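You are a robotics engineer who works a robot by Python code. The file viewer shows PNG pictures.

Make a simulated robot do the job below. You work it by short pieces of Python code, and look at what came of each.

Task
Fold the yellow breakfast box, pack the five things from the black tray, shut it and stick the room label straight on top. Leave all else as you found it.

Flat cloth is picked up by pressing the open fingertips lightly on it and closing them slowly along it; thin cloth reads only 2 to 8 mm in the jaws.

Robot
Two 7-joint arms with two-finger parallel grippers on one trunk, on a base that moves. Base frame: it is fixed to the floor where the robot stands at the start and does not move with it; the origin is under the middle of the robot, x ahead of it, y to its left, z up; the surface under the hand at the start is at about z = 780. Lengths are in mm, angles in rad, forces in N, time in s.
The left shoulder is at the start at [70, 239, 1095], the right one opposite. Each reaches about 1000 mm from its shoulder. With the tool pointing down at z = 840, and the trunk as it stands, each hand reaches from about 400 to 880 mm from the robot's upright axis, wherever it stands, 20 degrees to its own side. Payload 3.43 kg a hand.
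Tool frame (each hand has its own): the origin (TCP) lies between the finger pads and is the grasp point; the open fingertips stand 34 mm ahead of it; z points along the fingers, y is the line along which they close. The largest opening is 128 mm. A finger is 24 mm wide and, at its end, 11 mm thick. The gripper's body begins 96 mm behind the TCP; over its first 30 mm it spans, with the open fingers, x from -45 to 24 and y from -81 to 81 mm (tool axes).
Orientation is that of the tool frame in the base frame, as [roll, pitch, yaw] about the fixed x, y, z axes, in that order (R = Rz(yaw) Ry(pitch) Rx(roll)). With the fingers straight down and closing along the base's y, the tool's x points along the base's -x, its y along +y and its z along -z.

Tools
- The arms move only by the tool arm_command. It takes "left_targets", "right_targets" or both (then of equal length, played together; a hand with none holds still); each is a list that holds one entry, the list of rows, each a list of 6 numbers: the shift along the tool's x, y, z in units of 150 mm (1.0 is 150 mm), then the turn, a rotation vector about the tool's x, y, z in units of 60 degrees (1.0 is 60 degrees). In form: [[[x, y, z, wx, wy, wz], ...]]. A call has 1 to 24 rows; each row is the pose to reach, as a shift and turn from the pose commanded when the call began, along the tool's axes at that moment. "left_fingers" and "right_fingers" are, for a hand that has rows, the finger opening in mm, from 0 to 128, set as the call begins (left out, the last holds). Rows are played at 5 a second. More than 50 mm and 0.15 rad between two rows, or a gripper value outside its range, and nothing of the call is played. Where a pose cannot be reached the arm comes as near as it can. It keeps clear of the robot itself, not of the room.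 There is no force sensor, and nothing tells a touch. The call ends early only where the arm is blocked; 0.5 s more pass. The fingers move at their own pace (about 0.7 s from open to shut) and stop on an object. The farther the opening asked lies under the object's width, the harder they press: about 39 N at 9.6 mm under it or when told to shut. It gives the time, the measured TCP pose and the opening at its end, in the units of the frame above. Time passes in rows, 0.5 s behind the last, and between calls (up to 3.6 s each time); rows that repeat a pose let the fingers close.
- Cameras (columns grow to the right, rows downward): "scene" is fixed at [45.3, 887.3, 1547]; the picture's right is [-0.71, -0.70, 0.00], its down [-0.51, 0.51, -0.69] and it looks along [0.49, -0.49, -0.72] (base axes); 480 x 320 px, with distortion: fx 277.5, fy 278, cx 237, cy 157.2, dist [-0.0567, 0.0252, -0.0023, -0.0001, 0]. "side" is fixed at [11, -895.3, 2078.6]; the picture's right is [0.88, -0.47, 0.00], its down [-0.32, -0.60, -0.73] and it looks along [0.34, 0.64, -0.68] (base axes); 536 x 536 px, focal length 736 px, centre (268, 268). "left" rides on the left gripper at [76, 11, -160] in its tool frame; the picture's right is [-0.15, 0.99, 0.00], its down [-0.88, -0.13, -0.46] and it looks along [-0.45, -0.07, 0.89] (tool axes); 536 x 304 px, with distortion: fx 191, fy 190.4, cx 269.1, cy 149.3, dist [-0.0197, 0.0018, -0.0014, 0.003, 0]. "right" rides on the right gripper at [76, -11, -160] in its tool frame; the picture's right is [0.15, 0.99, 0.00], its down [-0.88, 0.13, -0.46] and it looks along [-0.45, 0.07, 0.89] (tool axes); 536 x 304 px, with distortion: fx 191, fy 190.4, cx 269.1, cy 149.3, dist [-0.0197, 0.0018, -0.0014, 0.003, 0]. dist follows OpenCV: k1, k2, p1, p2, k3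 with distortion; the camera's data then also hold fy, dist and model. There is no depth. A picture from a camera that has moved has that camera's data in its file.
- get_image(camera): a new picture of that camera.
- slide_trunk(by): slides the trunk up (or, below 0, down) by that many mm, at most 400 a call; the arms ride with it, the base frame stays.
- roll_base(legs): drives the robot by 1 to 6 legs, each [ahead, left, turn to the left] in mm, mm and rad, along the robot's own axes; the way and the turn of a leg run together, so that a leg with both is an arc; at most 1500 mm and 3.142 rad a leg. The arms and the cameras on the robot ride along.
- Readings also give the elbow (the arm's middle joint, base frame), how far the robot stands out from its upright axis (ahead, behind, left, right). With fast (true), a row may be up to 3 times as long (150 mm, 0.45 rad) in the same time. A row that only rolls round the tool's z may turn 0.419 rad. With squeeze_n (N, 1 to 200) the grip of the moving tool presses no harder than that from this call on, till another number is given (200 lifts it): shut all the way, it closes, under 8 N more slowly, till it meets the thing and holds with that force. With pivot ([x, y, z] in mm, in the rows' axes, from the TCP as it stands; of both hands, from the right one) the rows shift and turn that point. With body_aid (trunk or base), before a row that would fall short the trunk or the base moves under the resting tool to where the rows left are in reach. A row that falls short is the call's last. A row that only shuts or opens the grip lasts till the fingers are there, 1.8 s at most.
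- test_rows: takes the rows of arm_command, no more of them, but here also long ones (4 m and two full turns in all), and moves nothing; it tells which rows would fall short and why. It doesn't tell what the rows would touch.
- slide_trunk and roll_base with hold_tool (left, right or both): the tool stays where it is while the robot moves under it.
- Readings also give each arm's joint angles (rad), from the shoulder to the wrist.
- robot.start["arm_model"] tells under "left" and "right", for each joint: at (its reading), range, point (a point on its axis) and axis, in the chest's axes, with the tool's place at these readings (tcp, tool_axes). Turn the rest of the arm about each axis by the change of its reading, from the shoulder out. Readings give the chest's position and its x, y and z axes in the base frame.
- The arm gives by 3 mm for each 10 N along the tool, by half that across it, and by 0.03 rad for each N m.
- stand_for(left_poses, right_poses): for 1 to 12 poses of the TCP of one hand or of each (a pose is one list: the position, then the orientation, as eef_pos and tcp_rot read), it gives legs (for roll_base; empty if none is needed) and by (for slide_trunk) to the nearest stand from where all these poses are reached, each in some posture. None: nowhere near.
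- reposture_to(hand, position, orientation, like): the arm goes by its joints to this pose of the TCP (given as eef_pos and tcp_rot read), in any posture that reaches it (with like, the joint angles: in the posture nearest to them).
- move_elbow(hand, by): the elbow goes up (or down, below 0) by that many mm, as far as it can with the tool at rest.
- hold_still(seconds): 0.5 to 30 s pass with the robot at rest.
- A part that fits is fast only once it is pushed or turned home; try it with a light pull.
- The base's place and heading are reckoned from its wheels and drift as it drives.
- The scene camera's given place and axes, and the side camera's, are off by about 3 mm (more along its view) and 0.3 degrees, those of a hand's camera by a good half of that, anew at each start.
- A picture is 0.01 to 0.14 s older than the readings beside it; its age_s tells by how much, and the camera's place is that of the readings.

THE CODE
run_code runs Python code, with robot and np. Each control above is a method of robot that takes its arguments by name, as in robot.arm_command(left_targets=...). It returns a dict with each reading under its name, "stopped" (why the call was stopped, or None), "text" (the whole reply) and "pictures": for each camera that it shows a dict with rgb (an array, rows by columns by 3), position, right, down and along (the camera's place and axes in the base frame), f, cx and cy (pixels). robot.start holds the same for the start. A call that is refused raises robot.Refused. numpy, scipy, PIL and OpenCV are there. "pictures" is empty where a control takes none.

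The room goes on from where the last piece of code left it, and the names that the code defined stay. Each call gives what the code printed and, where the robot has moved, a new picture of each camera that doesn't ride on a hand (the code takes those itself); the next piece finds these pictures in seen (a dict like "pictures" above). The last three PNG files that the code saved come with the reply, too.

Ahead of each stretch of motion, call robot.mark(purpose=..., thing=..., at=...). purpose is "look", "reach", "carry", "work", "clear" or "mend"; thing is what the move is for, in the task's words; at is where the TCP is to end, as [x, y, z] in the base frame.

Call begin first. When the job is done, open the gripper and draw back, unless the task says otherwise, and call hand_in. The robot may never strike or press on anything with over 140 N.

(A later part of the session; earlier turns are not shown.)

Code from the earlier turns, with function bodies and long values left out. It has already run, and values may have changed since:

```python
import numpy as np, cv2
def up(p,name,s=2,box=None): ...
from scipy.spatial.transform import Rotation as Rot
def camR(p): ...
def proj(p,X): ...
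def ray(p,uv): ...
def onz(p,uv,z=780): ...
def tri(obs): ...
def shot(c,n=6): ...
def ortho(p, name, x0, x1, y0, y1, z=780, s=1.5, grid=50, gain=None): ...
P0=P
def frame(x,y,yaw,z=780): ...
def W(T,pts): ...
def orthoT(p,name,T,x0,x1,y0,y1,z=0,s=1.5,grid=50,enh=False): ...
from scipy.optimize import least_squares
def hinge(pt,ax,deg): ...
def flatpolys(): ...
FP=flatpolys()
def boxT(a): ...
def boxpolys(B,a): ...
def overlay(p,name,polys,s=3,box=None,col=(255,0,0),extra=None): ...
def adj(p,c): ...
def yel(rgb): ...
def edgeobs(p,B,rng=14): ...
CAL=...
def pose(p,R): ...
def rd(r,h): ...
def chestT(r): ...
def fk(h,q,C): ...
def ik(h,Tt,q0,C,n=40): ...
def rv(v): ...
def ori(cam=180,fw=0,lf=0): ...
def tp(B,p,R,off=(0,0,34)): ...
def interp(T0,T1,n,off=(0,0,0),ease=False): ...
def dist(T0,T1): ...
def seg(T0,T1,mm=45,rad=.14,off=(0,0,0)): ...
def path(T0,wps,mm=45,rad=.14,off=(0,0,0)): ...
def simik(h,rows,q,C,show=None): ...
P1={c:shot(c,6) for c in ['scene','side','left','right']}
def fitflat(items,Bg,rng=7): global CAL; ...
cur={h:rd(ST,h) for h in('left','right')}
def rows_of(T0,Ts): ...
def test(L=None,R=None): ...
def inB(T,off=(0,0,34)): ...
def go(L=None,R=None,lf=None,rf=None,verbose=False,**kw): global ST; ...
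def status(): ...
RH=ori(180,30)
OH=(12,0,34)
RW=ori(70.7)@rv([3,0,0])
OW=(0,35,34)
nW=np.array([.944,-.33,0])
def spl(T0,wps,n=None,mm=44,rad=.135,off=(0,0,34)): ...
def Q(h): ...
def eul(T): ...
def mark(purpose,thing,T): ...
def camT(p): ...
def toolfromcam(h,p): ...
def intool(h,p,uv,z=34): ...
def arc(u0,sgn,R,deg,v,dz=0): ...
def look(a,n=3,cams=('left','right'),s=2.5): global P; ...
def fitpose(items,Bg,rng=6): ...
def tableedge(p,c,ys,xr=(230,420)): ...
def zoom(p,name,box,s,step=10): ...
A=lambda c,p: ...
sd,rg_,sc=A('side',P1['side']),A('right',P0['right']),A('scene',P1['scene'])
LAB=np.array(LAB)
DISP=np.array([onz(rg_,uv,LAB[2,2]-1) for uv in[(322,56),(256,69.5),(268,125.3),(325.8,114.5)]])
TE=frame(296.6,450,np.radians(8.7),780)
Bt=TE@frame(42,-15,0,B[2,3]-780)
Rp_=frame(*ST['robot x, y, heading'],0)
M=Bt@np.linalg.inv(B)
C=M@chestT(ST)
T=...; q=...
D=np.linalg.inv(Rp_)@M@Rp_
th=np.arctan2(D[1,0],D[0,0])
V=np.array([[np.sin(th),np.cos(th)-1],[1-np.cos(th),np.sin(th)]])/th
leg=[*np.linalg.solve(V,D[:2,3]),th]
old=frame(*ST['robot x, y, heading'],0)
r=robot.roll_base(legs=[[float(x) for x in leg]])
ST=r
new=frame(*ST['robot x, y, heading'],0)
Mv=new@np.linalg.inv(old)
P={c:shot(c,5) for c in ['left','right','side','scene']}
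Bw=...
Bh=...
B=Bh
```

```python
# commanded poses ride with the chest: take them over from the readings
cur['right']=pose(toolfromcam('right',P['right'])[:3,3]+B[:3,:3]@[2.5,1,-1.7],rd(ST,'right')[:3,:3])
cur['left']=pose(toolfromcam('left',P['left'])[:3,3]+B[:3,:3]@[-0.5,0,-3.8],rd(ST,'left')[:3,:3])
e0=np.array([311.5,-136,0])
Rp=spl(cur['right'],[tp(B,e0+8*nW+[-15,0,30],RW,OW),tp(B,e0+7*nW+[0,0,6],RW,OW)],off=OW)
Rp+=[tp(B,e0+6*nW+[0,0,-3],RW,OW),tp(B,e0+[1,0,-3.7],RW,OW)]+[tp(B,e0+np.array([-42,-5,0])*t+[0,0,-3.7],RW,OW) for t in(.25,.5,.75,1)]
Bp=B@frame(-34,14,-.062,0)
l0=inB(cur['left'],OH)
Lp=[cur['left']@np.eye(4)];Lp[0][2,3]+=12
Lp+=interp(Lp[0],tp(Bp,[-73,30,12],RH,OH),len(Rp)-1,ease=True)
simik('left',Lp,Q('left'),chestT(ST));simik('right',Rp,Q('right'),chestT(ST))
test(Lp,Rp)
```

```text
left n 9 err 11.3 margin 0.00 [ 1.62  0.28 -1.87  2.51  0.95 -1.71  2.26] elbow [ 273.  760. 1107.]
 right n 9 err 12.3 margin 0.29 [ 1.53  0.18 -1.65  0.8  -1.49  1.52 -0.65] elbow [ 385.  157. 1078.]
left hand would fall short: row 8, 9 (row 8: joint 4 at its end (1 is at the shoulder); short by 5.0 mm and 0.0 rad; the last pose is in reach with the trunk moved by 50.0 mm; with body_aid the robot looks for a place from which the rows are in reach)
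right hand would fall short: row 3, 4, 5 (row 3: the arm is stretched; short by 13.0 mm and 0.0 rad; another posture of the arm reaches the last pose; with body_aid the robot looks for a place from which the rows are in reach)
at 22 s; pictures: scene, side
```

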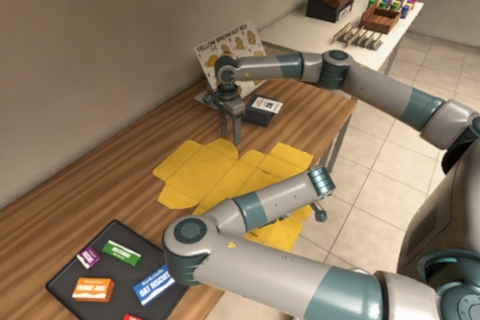

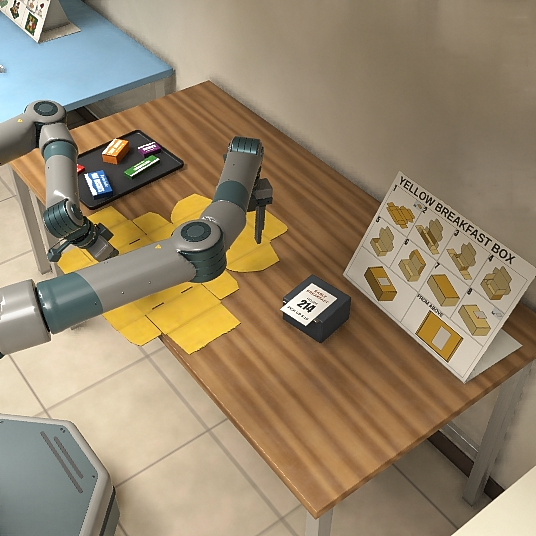

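```python
RW2=ori(70.7)@rv([2,0,0]);OW2=(0,64,34)
Rp=spl(cur['right'],[tp(B,e0+8*nW+[-12,0,30],RW2,OW2),tp(B,e0+7*nW+[0,0,6],RW2,OW2)],n=4,off=OW2)
Rp+=[tp(B,e0+6*nW+[0,0,-3],RW2,OW2),tp(B,e0+[1,0,-3.7],RW2,OW2)]+[tp(B,e0+np.array([-42,-5,0])*t+[0,0,-3.7],RW2,OW2) for t in(.25,.5,.75,1)]
RH2=ori(180,18)
Lp=[cur['left']@np.eye(4)];Lp[0][2,3]+=12
Lp+=interp(Lp[0],tp(Bp,[-73,30,12],RH2,OH),len(Rp)-1,off=OH,ease=True)
r=test(Lp,Rp)
if 'every row' in r['text']:
    mark('work','yellow breakfast box (push its front over the table edge)',Rp[-1])
    go(Lp,Rp,rf=128)
    P={c:shot(c,4) for c in ['left','right','side','scene']}
    Bw=Bw@frame(-34,14,-.062,0)
    for rng in(14,8,5): Bw=fitpose([(c,P[c]) for c in('side','scene')],Bw,rng)
    Bh=Bw.copy()
    for rng in(8,5): Bh=fitpose([(c,P[c]) for c in('left','right')],Bh,rng)
    print(np.linalg.inv(TE)@Bw,np.linalg.inv(Bw)@Bh)
    overlay(A('left',P['left']),'a.png',boxpolys(Bh,{}),2.5)
    overlay(A('right',P['right']),'b.png',boxpolys(Bh,{}),2.5)
    overlay(A('side',P['side']),'c.png',boxpolys(Bw,{}),5,(40,175,310,370))
```

```text
every row is in reach
TEXT: ["left joints allow a turn about the tool's z of: [5.585, -1.047]", "right joints allow a turn about the tool's z of: [3.491, -2.443]"]
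t 24.1 left tip [-92.5  45.7  21.8] err [ 1.1 -2.1  6.1] rot [0.001 0.    0.005] op 127.9 [ 1.53  0.37 -1.67  2.42  1.18 -1.67  2.03]
t 24.1 right tip [ 208.3 -120.    -0.2] err [-0.8 -0.1  1.2] rot [-0.001 -0.005  0.   ] op 127.8 [ 1.54  0.27 -1.64  1.06 -1.53  1.49 -0.48]
[339.033 456.624   0.158] [67, 68] 0.7837717041763904
[339.125 456.552   0.158] [68, 57] 0.5413794324302595
[339.13  456.529   0.159] [58, 25] 0.3314766316055683
[337.893 458.091   0.154] [41, 28] 0.6549782622546102
[337.854 457.992   0.154] [46, 28] 0.48693181088312215
[[ 1.    -0.007  0.    43.028]
 [ 0.007  1.     0.     0.021]
 [ 0.     0.     1.     2.245]
 [ 0.     0.     0.     1.   ]] [[ 1.     0.004  0.    -1.029]
 [-0.004  1.     0.     1.646]
 [ 0.     0.     1.     0.   ]
 [ 0.     0.     0.     1.   ]]
at 24 s; pictures: scene, side, a.png, b.png, c.png
```

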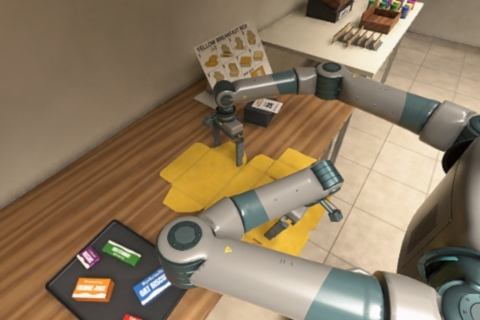

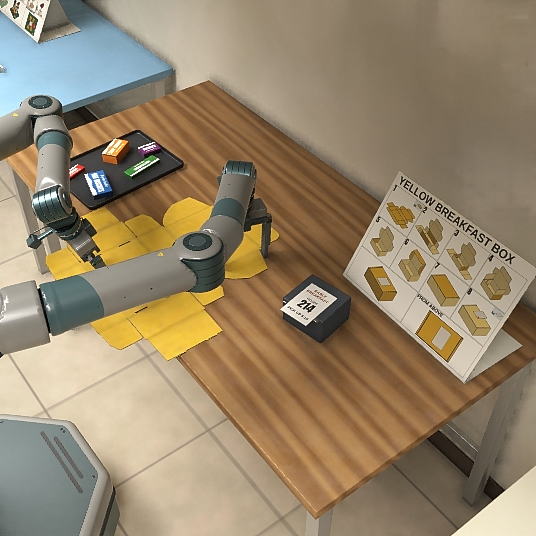

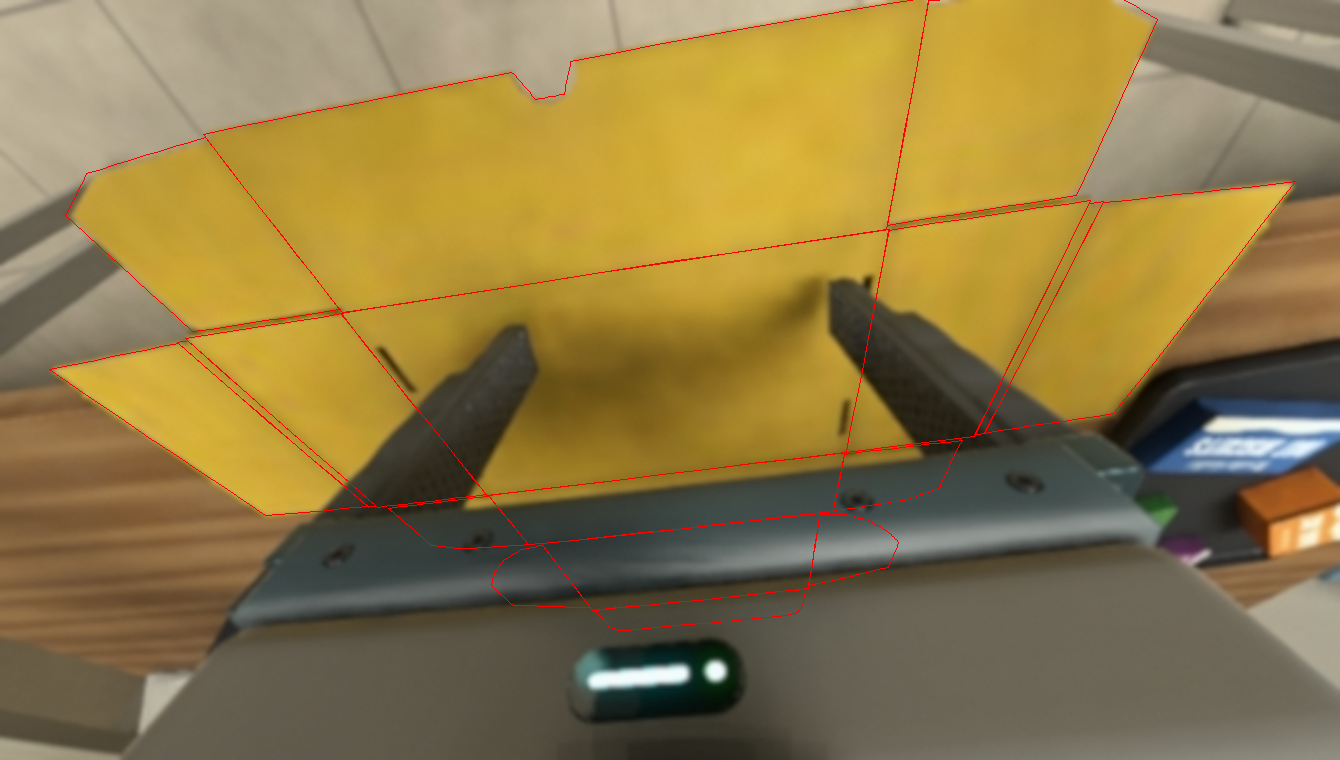

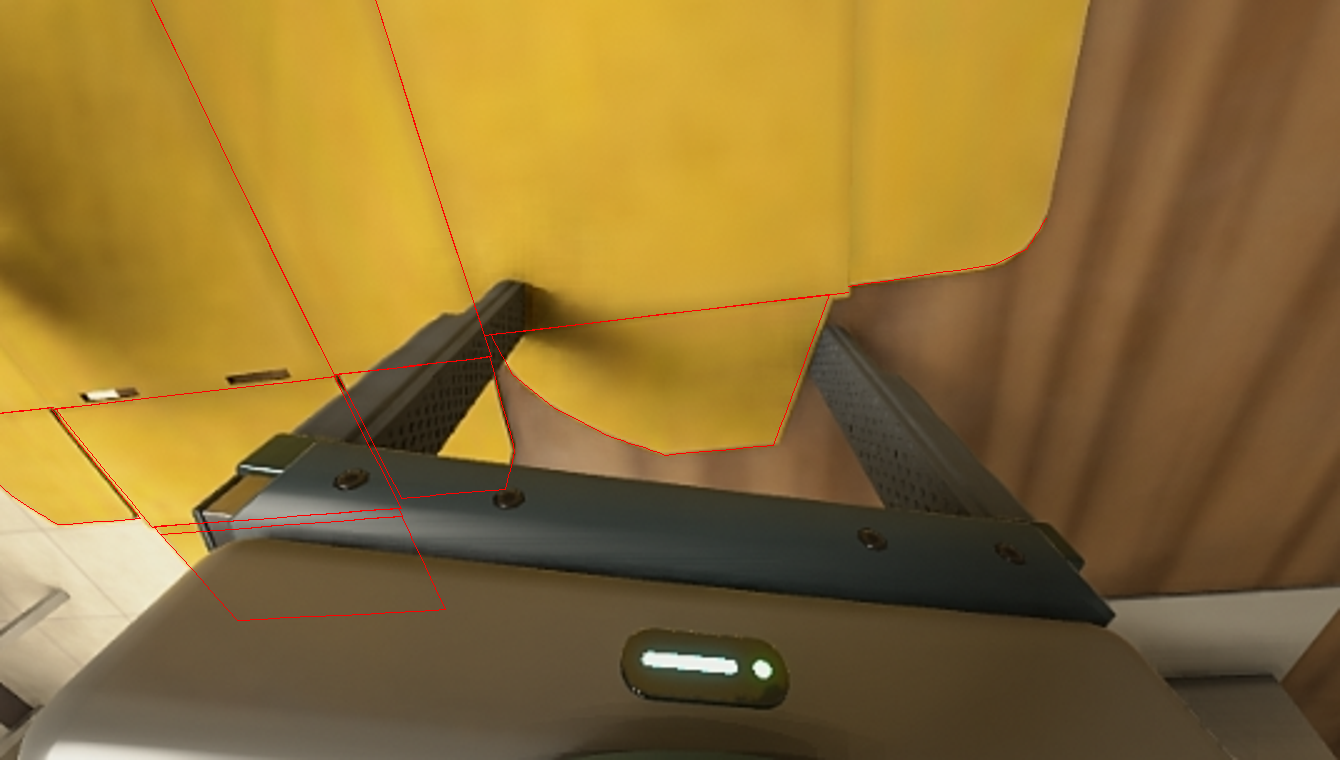

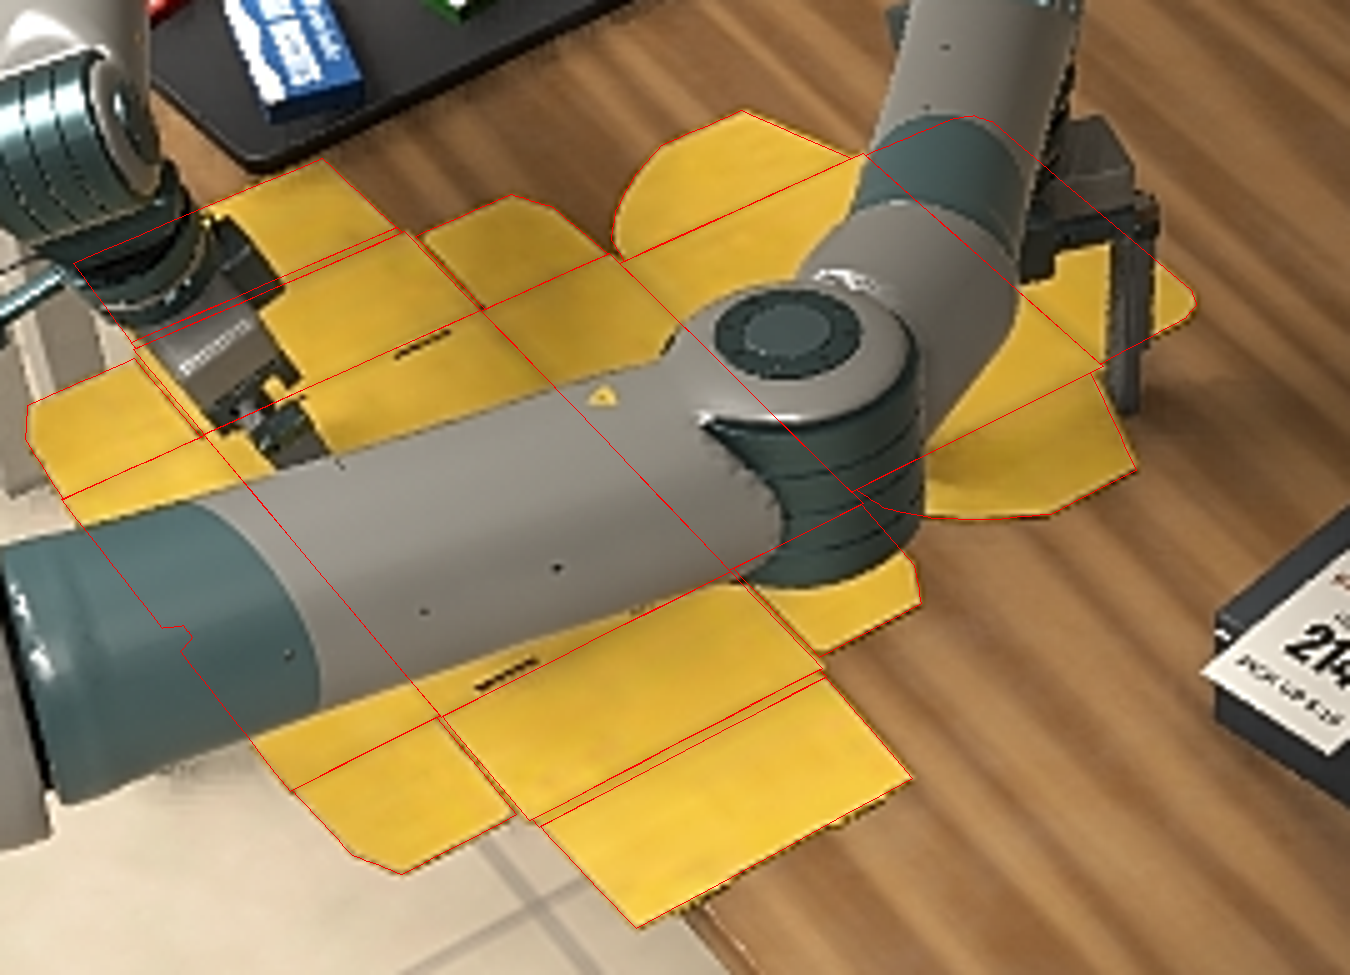

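```python
B=Bh;WO=Bh@np.linalg.inv(Bw)   # world (fixed cameras) -> odometry
def A(c,p):
    q=adj(p,CAL[c])
    if c in('side','scene'):
        q['position']=W(WO,q['position'])
        for k in('right','down','along'): q[k]=WO[:3,:3]@q[k]
    return q
def resync(h,p=None):
    m=rd(ST,h)
    if p is not None:
        c=toolfromcam(h,p);m=pose((m[:3,3]+c[:3,3])/2,Rot.from_matrix([m[:3,:3],c[:3,:3]]).mean().as_matrix())
    cur[h]=m
resync('left',P['left']);print(inB(cur['left'],OH))
RB=ori(90,0,-42)
c_=inB(cur['right'])
Rp=spl(cur['right'],[tp(B,[c_[0]+3,c_[1]-8,22],ori(76,0,-4)),tp(B,[258,-190,45],ori(88,0,-28)),tp(B,[260,-218,16],RB)])
l0=inB(cur['left'],OH)
Lp=[tp(B,[-73,30,z],RH2,OH) for z in np.linspace(l0[2],3,len(Rp)-3)[1:]]+[tp(B,[u,30,z],RH2,OH) for u,z in((-73,-2),(-72.7,-6),(-72,-10),(-71,-13.5))]
print(len(Lp),len(Rp));r=test(Lp,Rp)
def look(a,n=3,cams=('left','right','side'),s=2.5,Bx=None,sidebox=(40,130,330,380)):
    global P
    P={c:shot(c,n) for c in cams};show(a,cams,s,Bx,sidebox)
def show(a,cams=('left','right','side'),s=2.5,Bx=None,sidebox=(40,130,330,380)):
    pl=boxpolys(B if Bx is None else Bx,a) if a is not None else []
    for c,f in zip(cams,'abc'):
        if c=='side': overlay(A(c,P[c]),f+'.png',pl,4,sidebox)
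        elif c=='scene': overlay(A(c,P[c]),f+'.png',pl,4,(100,60,380,310))
        else: overlay(A(c,P[c]),f+'.png',pl,s)
if 'every row' in r['text']:
    mark('work','yellow breakfast box (tip it to get under the lid)',Lp[-1])
    go(Lp,Rp,rf=0)
    look({'back':-22},Bx=B@hinge((-43,0,-2),(0,-1,0),22))
```

```text
[-73.363  30.054  17.741]
6 6
every row is in reach
TEXT: ["left joints allow a turn about the tool's z of: [5.585, -1.222]", "right joints allow a turn about the tool's z of: [4.712, -1.745]"]
t 26.0 left tip [-62.7  30.4  -4.7] err [-3.2  0.4  5.1] rot [ 0.001 -0.003 -0.004] op 127.8 [ 1.48  0.37 -1.71  2.41  1.1  -1.66  2.02]
t 26.0 right tip [ 257.5 -218.6   17.7] err [-2.5 -0.6  1.7] rot [ 0.002 -0.006 -0.002] op 0.0 [ 1.29  0.64 -1.26  1.03 -1.13  1.32 -1.3 ]
at 26 s; pictures: scene, side, a.png, b.png, c.png
```

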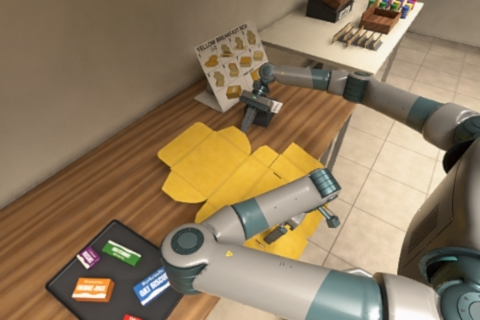

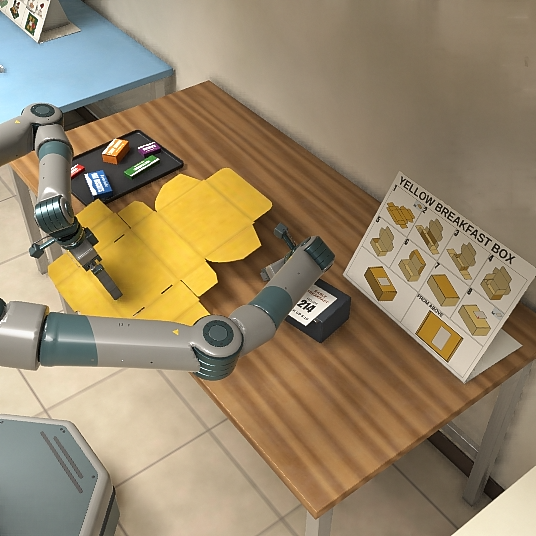

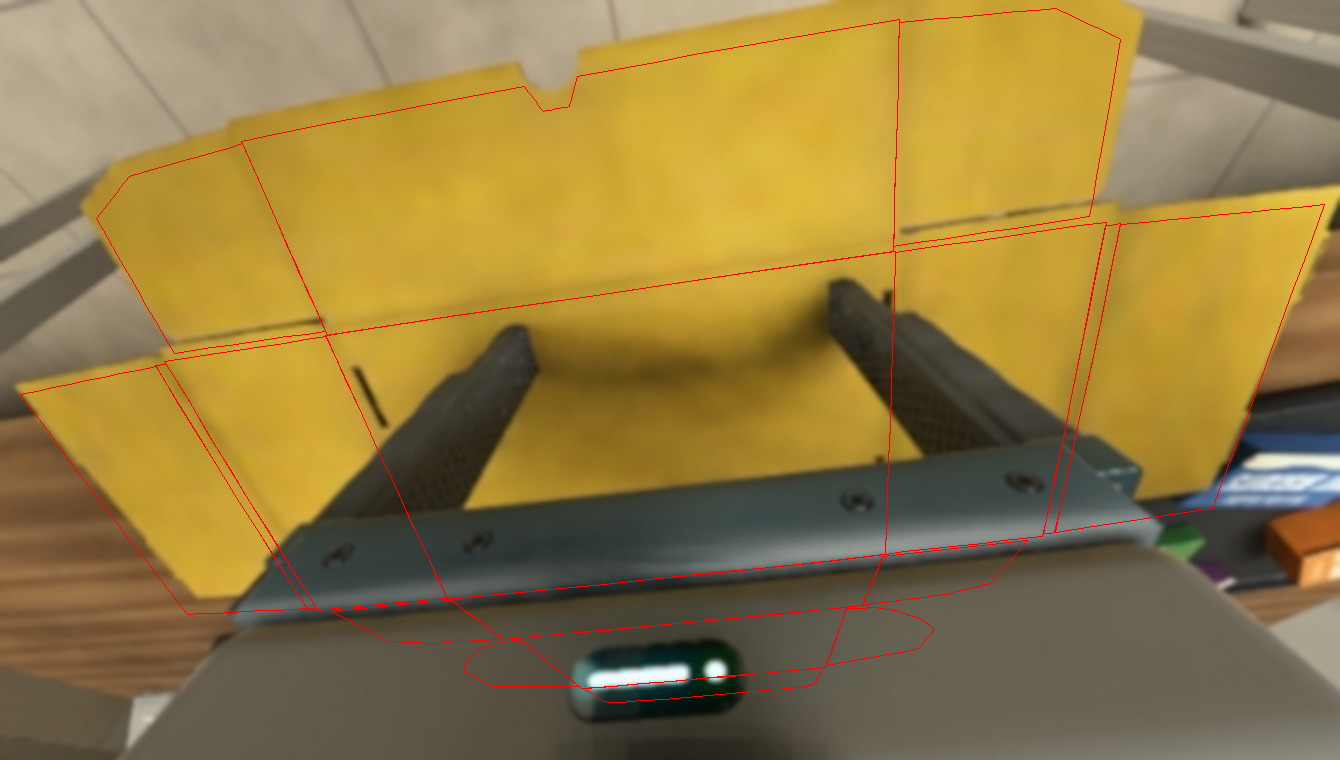

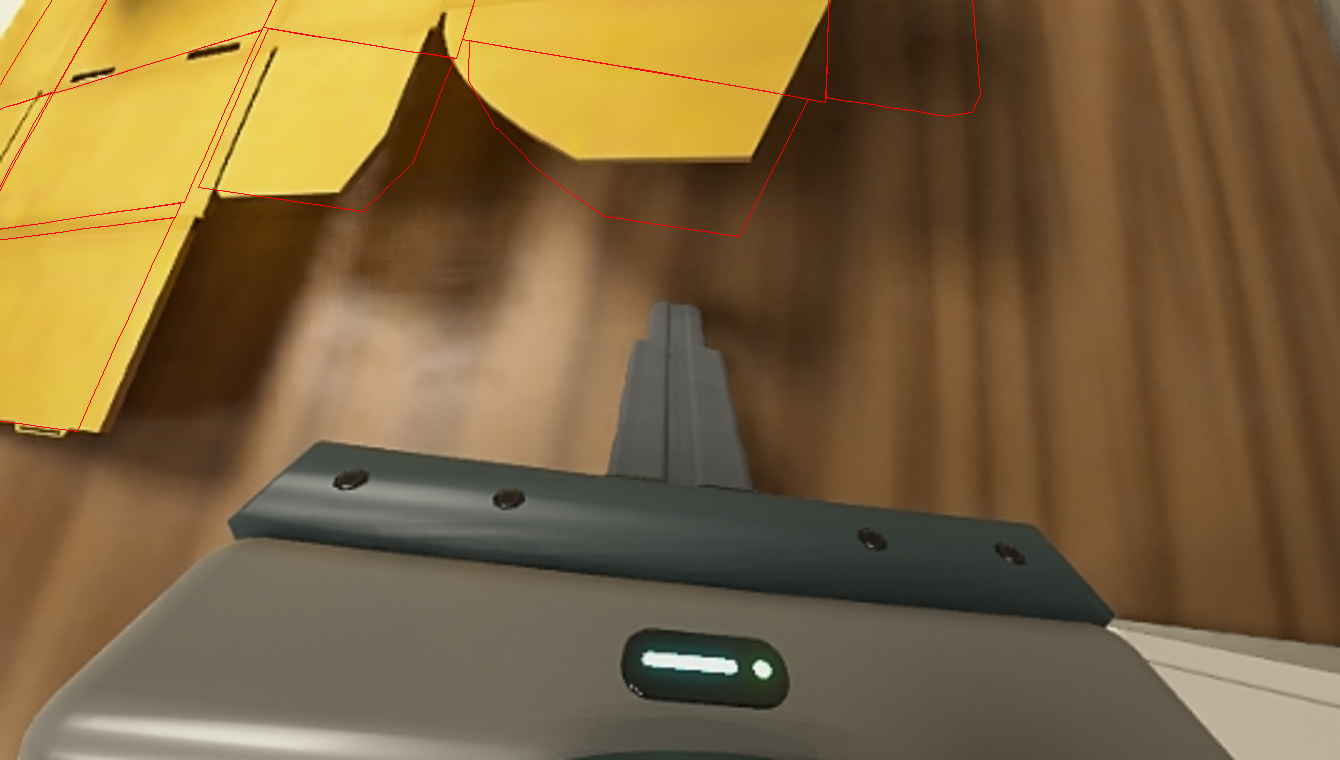

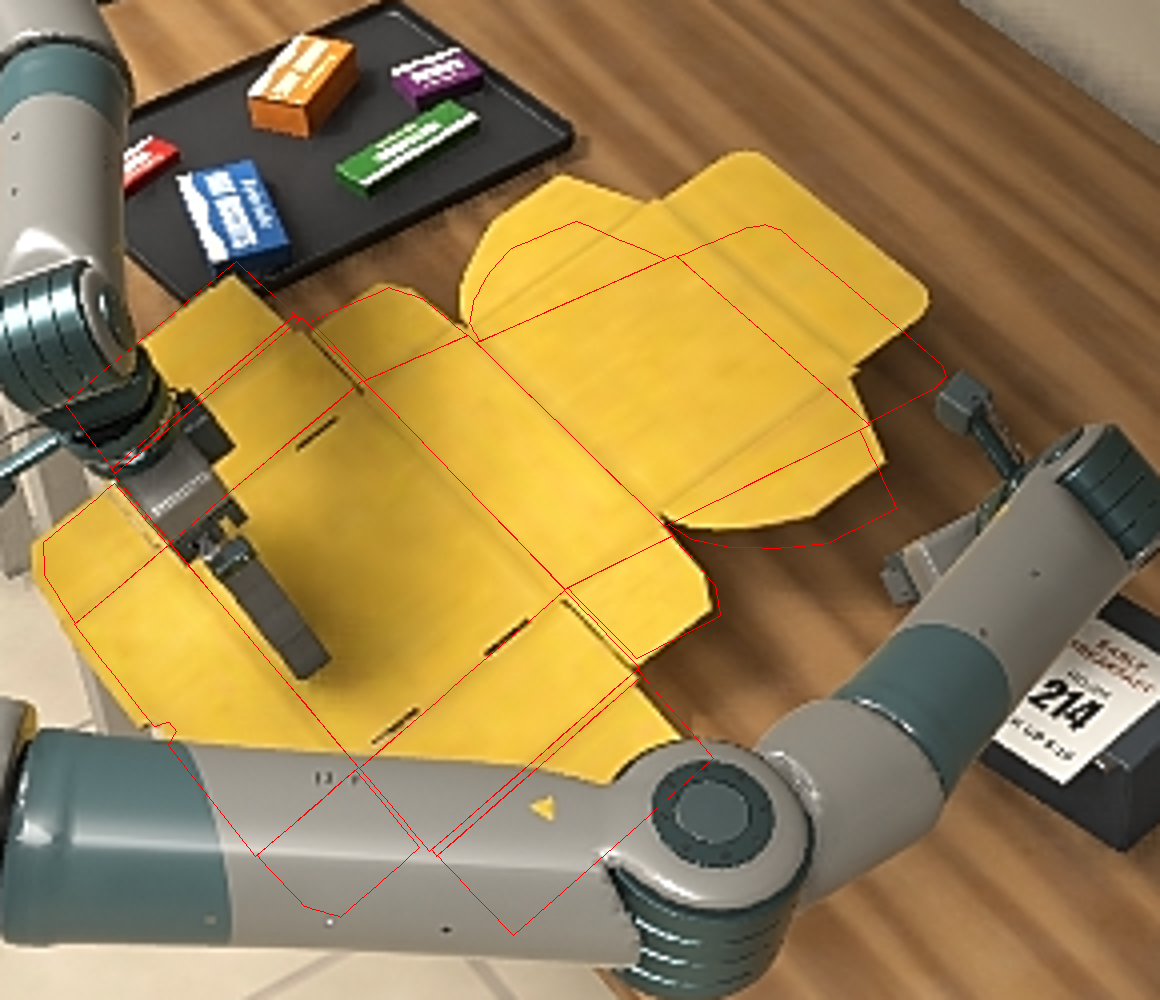

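```python
SB=(40,130)
def px(c,xy,s=None,box=None):
    if c=='side': s=s or 4;box=box or SB
    elif c=='scene': s=s or 4;box=box or (100,60)
    else: s=s or 2.5;box=box or (0,0)
    return np.array(xy,float)/s+np.array(box[:2])-.5
def fitpts(obs,a0,free,Bb=None,pri=None):
    Bb=B if Bb is None else Bb
    def mk(x):
        a=dict(a0);a.update(dict(zip(free,x)));g=lambda k:a.get(k,0.)
        return a,Bb@frame(g('du'),g('dv'),np.radians(g('yaw')),g('dz'))@hinge((-43-g('du'),0,-2),(0,-1,0),g('tilt'))@hinge((0,0,0),(1,0,0),g('roll'))
    def res(x):
        a,Bx=mk(x);T=boxT(a);r=[]
        for c,k,pt,uv in obs: r+=list(proj(A(c,P[c]),W(Bx@T[k],[*pt,0]))-uv)
        r+=[(xx-a0.get(k,0))/(pri or {}).get(k,40) for k,xx in zip(free,x)]
        return np.array(r)
    sol=least_squares(res,[a0.get(k,0.) for k in free],loss='soft_l1');a,Bx=mk(sol.x)
    print({k:round(a[k],1) for k in free},'res',sol.fun[:2*len(obs)].round(1));return a,Bx
obs=[('side','dR',(290,-188),px('side',(885,463))),('side','lid',(322,-115),px('side',(855,371))),('side','dL',(290,188),px('side',(565,175))),('side','iL',(76,293.5),px('side',(232,277))),
 ('right','dR',(290,-188),px('right',(752,159))),('right','dR',(234,-188),px('right',(577,158))),('right','beR',(84.5,-201),px('right',(218,197))),('right','beR',(145,-201),px('right',(341,191))),('right','iR',(76,-293.5),px('right',(101,433))),
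 ('left','iR',(-76,-293.5),px('left',(14,385))),('left','front',(-162,-124),px('left',(229,121))),('left','base',(-83,-125),px('left',(323,321))),('left','base',(-83,125),px('left',(901,231)))]
a,Bx=fitpts(obs,{'tilt':18},['du','dv','yaw','tilt','back','lid','front','oR','oL'])
show(a,Bx=Bx)
print(W(np.linalg.inv(B),boxpolys(Bx,a)['dR']),W(np.linalg.inv(B),boxpolys(Bx,a)['beR']))
print(inB(toolfromcam('left',P['left']),OH),inB(cur['left'],OH))
```

```text
{'du': np.float64(-6.5), 'dv': np.float64(1.4), 'yaw': np.float64(0.2), 'tilt': np.float64(18.5), 'back': np.float64(-3.0), 'lid': np.float64(-2.5), 'front': np.float64(-3.0), 'oR': np.float64(-0.3), 'oL': np.float64(-1.3)} res [ 0.  -0.3  0.1  0.5 -1.4  0.3  0.3 -0.2 -1.2 -0.4  1.1  0.2 -2.5 -0.4 -0.4  0.4  0.7 -1.4 -0.8  0.2 -0.1  0.9 -2.3  0.7  0.6  0.4]
[[ 149.168 -111.474   59.634]
 [ 153.15  -131.958   60.538]
 [ 167.845 -151.897   63.928]
 [ 190.328 -170.804   69.126]
 [ 216.692 -185.695   75.229]
 [ 269.294 -185.476   87.434]
 [ 294.312 -110.872   93.31 ]] [[  71.141 -122.298   38.06 ]
 [  71.943 -199.295   38.194]
 [ 130.231 -199.054   54.401]
 [ 142.174 -175.004   57.75 ]
 [ 145.326 -121.99    58.688]]
[-72.896  31.932 -11.121] [-71.   30.  -13.5]
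at 26 s; pictures: a.png, b.png, c.png
```

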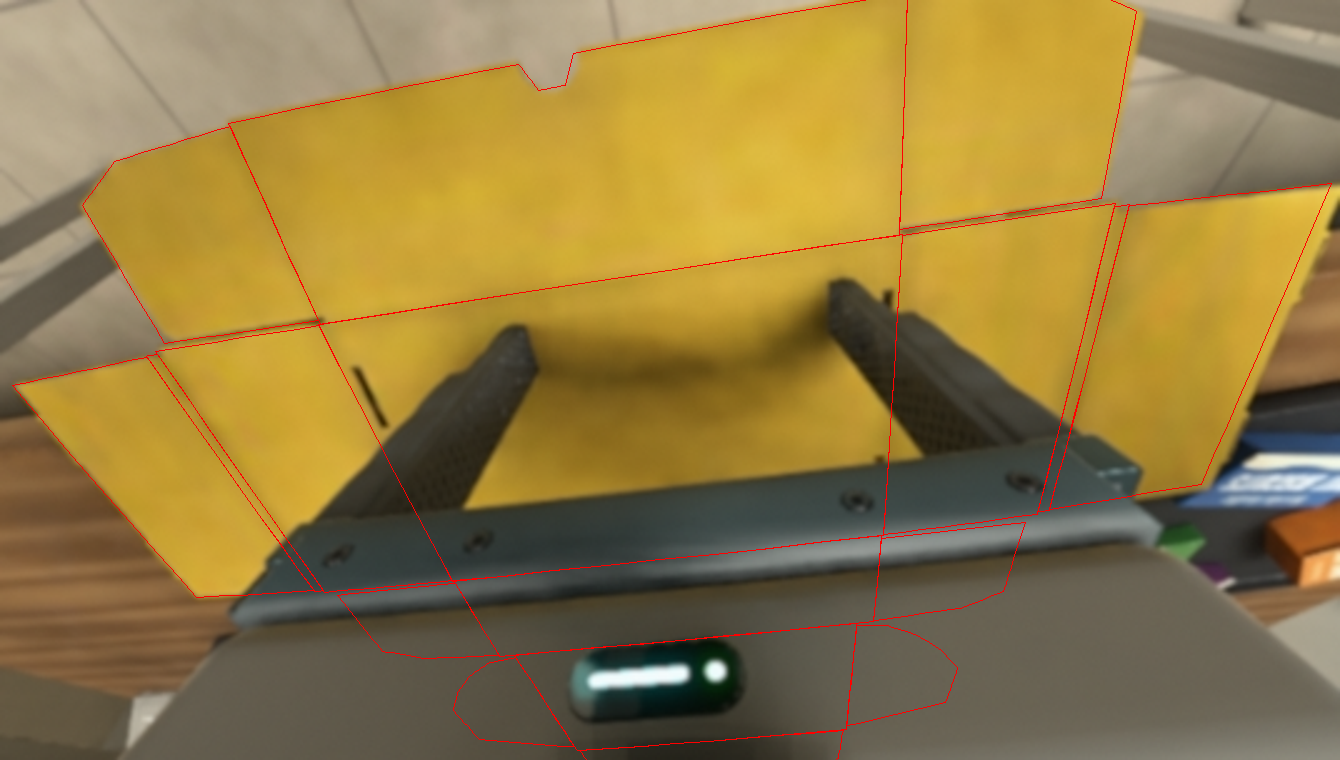

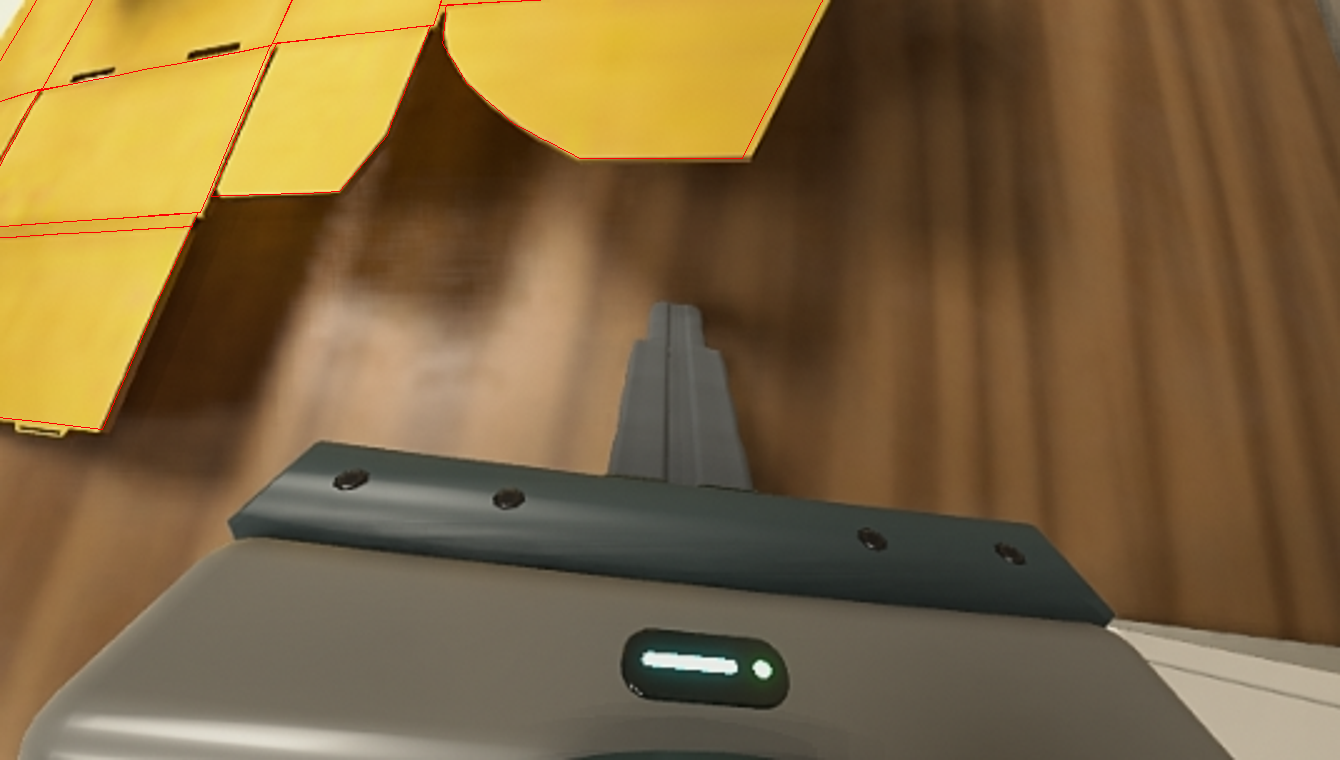

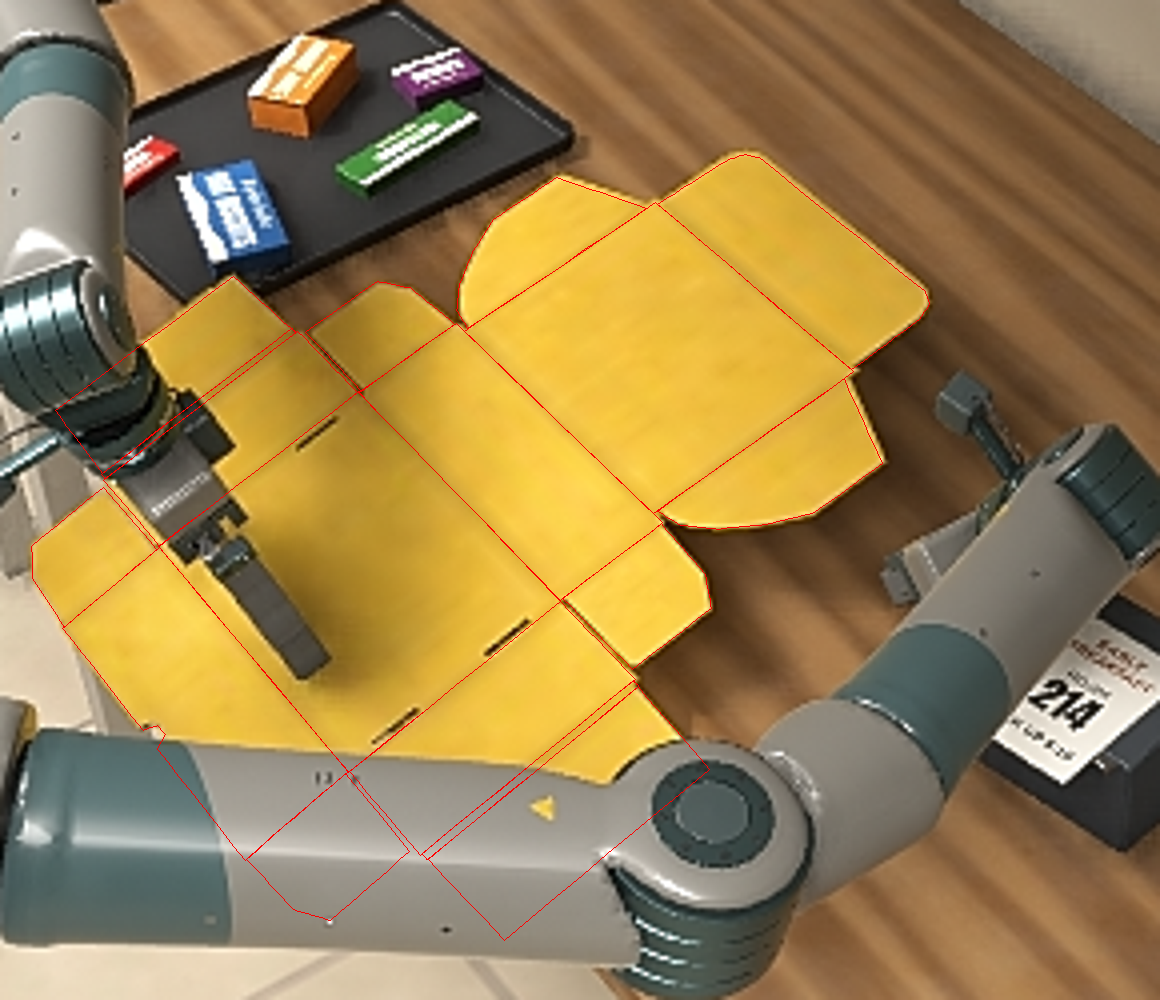

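```python
from matplotlib.path import Path as MP
```

```text
Traceback (most recent call last):
  File "code29", line 2, in <module>
    from matplotlib.path import Path as MP
ModuleNotFoundError: No module named 'matplotlib'
at 26 s; pictures: none, as the robot has not moved
```

```python
def samp(poly,st=7):
    poly=np.asarray(poly,float);c=poly[:,:2].astype(np.float32);lo,hi=c.min(0),c.max(0)
    pts=[(x,y,0) for x in np.arange(lo[0],hi[0],st) for y in np.arange(lo[1],hi[1],st) if cv2.pointPolygonTest(c,(float(x),float(y)),False)>0]
    for i in range(len(poly)):
        a,b=poly[i-1],poly[i];pts+=[tuple(a+(b-a)*t) for t in np.linspace(0,1,int(np.linalg.norm(b-a)/3)+2)]
    return np.array(pts)-[0,0,1]
FS={k:samp(v) for k,v in FP.items()}
def gboxes(h,o):
    s=1 if h=='left' else -1;o=o/2
    return {'f+':([-12,o,0],[12,o+11,34]),'f-':([-12,-o-11,0],[12,-o,34]),'F+':([-13,o,-96],[13,o+17,0]),'F-':([-13,-o-17,-96],[13,-o,0]),
      'body':([-45,-81,-160],[26,81,-96]),'flange':([-40,-40,-200],[40,40,-160]),'wrist':([-46,-46,-282],[46,46,-200]),'cam':([40,11*s-20,-192],[102,11*s+20,-150])}
def boxpts(lo,hi,st=12):
    g=[np.linspace(l,h,int((h-l)/st)+2) for l,h in zip(lo,hi)];X=np.stack(np.meshgrid(*g,indexing='ij'),-1).reshape(-1,3)
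    return X[((X==np.array(lo))|(X==np.array(hi))).any(1)]
def sdf(X,lo,hi):
    d=np.maximum(np.array(lo)-X,X-np.array(hi));return np.linalg.norm(np.maximum(d,0),axis=1)+np.minimum(d.max(1),0)
def env():
    E={}
    Dp=W(WO,DISP);E['stand']=np.array([Dp[0]+(Dp[1]-Dp[0])*a+(Dp[3]-Dp[0])*b-[0,0,c] for a in np.linspace(0,1,15) for b in np.linspace(0,1,15) for c in(0,20,40,60)])
    Lb=W(WO,LAB);E['label']=np.array([Lb[0]+(Lb[1]-Lb[0])*a+(Lb[3]-Lb[0])*b for a in np.linspace(0,1,10) for b in np.linspace(0,1,14)])
    return E
def clear(h,T,o,a=None,Bx=None,other=None,thr=15,extra=None,q=None):
    E=env() if extra is None else dict(extra)
    if a is not None:
        Tt=boxT(a);E.update({k:W((B if Bx is None else Bx)@Tt[k],v) for k,v in FS.items()})
    if other: 
        h2='left' if h=='right' else 'right'
        E.update({'o_'+k:W(other[0],boxpts(*b)) for k,b in gboxes(h2,other[1]).items()})
    Ti=np.linalg.inv(T);out=[];TEi=np.linalg.inv(WO@TE)
    for k,X in E.items():
        Xl=W(Ti,X)
        for g,b in gboxes(h,o).items():
            d=sdf(Xl,*b).min()
            if d<(thr if not k.startswith('o_') else thr+20): out.append((round(float(d),1),g,k))
        if q is not None:
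            pt=fk(h,q,chestT(ST))[2]
            for nm,p0,p1,rr in(('fore',pt[3],pt[5],50),('upper',pt[1],pt[3],60)):
                t=np.clip((X-p0)@(p1-p0)/((p1-p0)@(p1-p0)),0,1);d=np.linalg.norm(X-p0-t[:,None]*(p1-p0),axis=1).min()-rr
                if d<thr+10: out.append((round(float(d),1),nm,k))
    for g,b in gboxes(h,o).items():
        d=sdf(W(TEi@T,boxpts(*b,8)),[0,-800,-30],[750,760,0]).min()
        if d<thr: out.append((round(float(d),1),g,'table'))
    return sorted(out)
def check(h,rows,o,a=None,Bx=None,other=None,thr=15,step=1,extra=None):
    q=Q(h)
    for i,T in enumerate(rows):
        q=ik(h,T,q,chestT(ST))[0]
        if i%step==0 or i==len(rows)-1:
            aa=a[i] if isinstance(a,list) else a
            oo=(other[0][min(i,len(other[0])-1)],other[1]) if other and isinstance(other[0],list) else other
            print(i,inB(T).round(),' '.join('%s/%s:%.0f'%(g,k,d) for d,g,k in clear(h,T,o,aa,Bx,oo,thr,extra,q)[:8]))
RB2=ori(90,0,-64)
Rp=spl(cur['right'],[tp(B,[215,-170,15],ori(90,0,-51)),tp(B,[180,-103,14],RB2)],mm=35,rad=.1)
check('right',Rp,0,a,Bx)
```

```text
0 [ 238. -198.   16.] body/stand:5 f+/table:9 f-/table:9
1 [ 219. -175.   15.] f+/table:8 f-/table:8 body/stand:12
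2 [ 203. -152.   15.] f+/table:7 f-/table:7 body/stand:14
3 [ 190. -128.   14.] f+/table:6 f-/table:6 F+/dR:10 F-/dR:12
4 [ 180. -103.   14.] f+/table:6 f-/table:6 F+/dR:6 F-/dR:8 wrist/stand:8 fore/label:17 fore/stand:18
at 26 s; pictures: none, as the robot has not moved
```

```python
RB2=ori(90,0,-61)
Rp=spl(cur['right'],[tp(B,[228,-170,18],ori(90,0,-44)),tp(B,[174,-102,15],RB2)],mm=35,rad=.12)
check('right',Rp,0,a,Bx)
RH3=ori(180,29)
Lw=[tp(B,[-69,30,-2],ori(180,19),OH),tp(B,[-42,30,12],ori(180,23),OH),tp(B,[-4,30,22],ori(180,27),OH),tp(B,[12,30,17],RH3,OH),tp(B,[13,30,7],RH3,OH),tp(B,[13,30,-1],RH3,OH),tp(B,[13,30,-7.5],RH3,OH)]
Lp=[cur['left']]*len(Rp)+Lw;Rp+=[Rp[-1]]*len(Lw)
r=test(Lp,Rp)
if 'every row' in r['text']:
    mark('work','yellow breakfast box (raise the back wall and lid)',Rp[-1])
    go(Lp,Rp)
    look({'back':20})
```

```text
0 [ 244. -194.   17.] f+/table:12 f-/table:12
1 [ 228. -170.   18.] f+/table:12 f-/table:12 F-/dR:15
2 [ 211. -147.   18.] F+/dR:5 F-/dR:6 f+/table:11 f-/table:11
3 [ 193. -124.   17.] F+/dR:0 F-/dR:2 f+/table:9 f-/table:9
4 [ 174. -102.   15.] F+/dR:0 F-/dR:4 f+/table:7 f-/table:7 F-/beR:13
every row is in reach
TEXT: ["left joints allow a turn about the tool's z of: [5.585, -1.396]", "right joints allow a turn about the tool's z of: [5.236, -1.92]"]
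t 28.8 left tip [22.7 29.5  6. ] err [-0.8 -0.5  7.7] rot [ 0.001 -0.016  0.006] op 127.8 [ 1.51  0.39 -1.75  2.31  0.9  -1.64  1.93]
t 28.8 right tip [ 169.9 -103.8   13.3] err [-4.1 -1.8 -1.7] rot [-0.004 -0.001 -0.002] op 0.0 [ 1.06  0.72 -1.16  1.44 -0.99  1.01 -1.22]
at 29 s; pictures: scene, side, a.png, b.png, c.png
```

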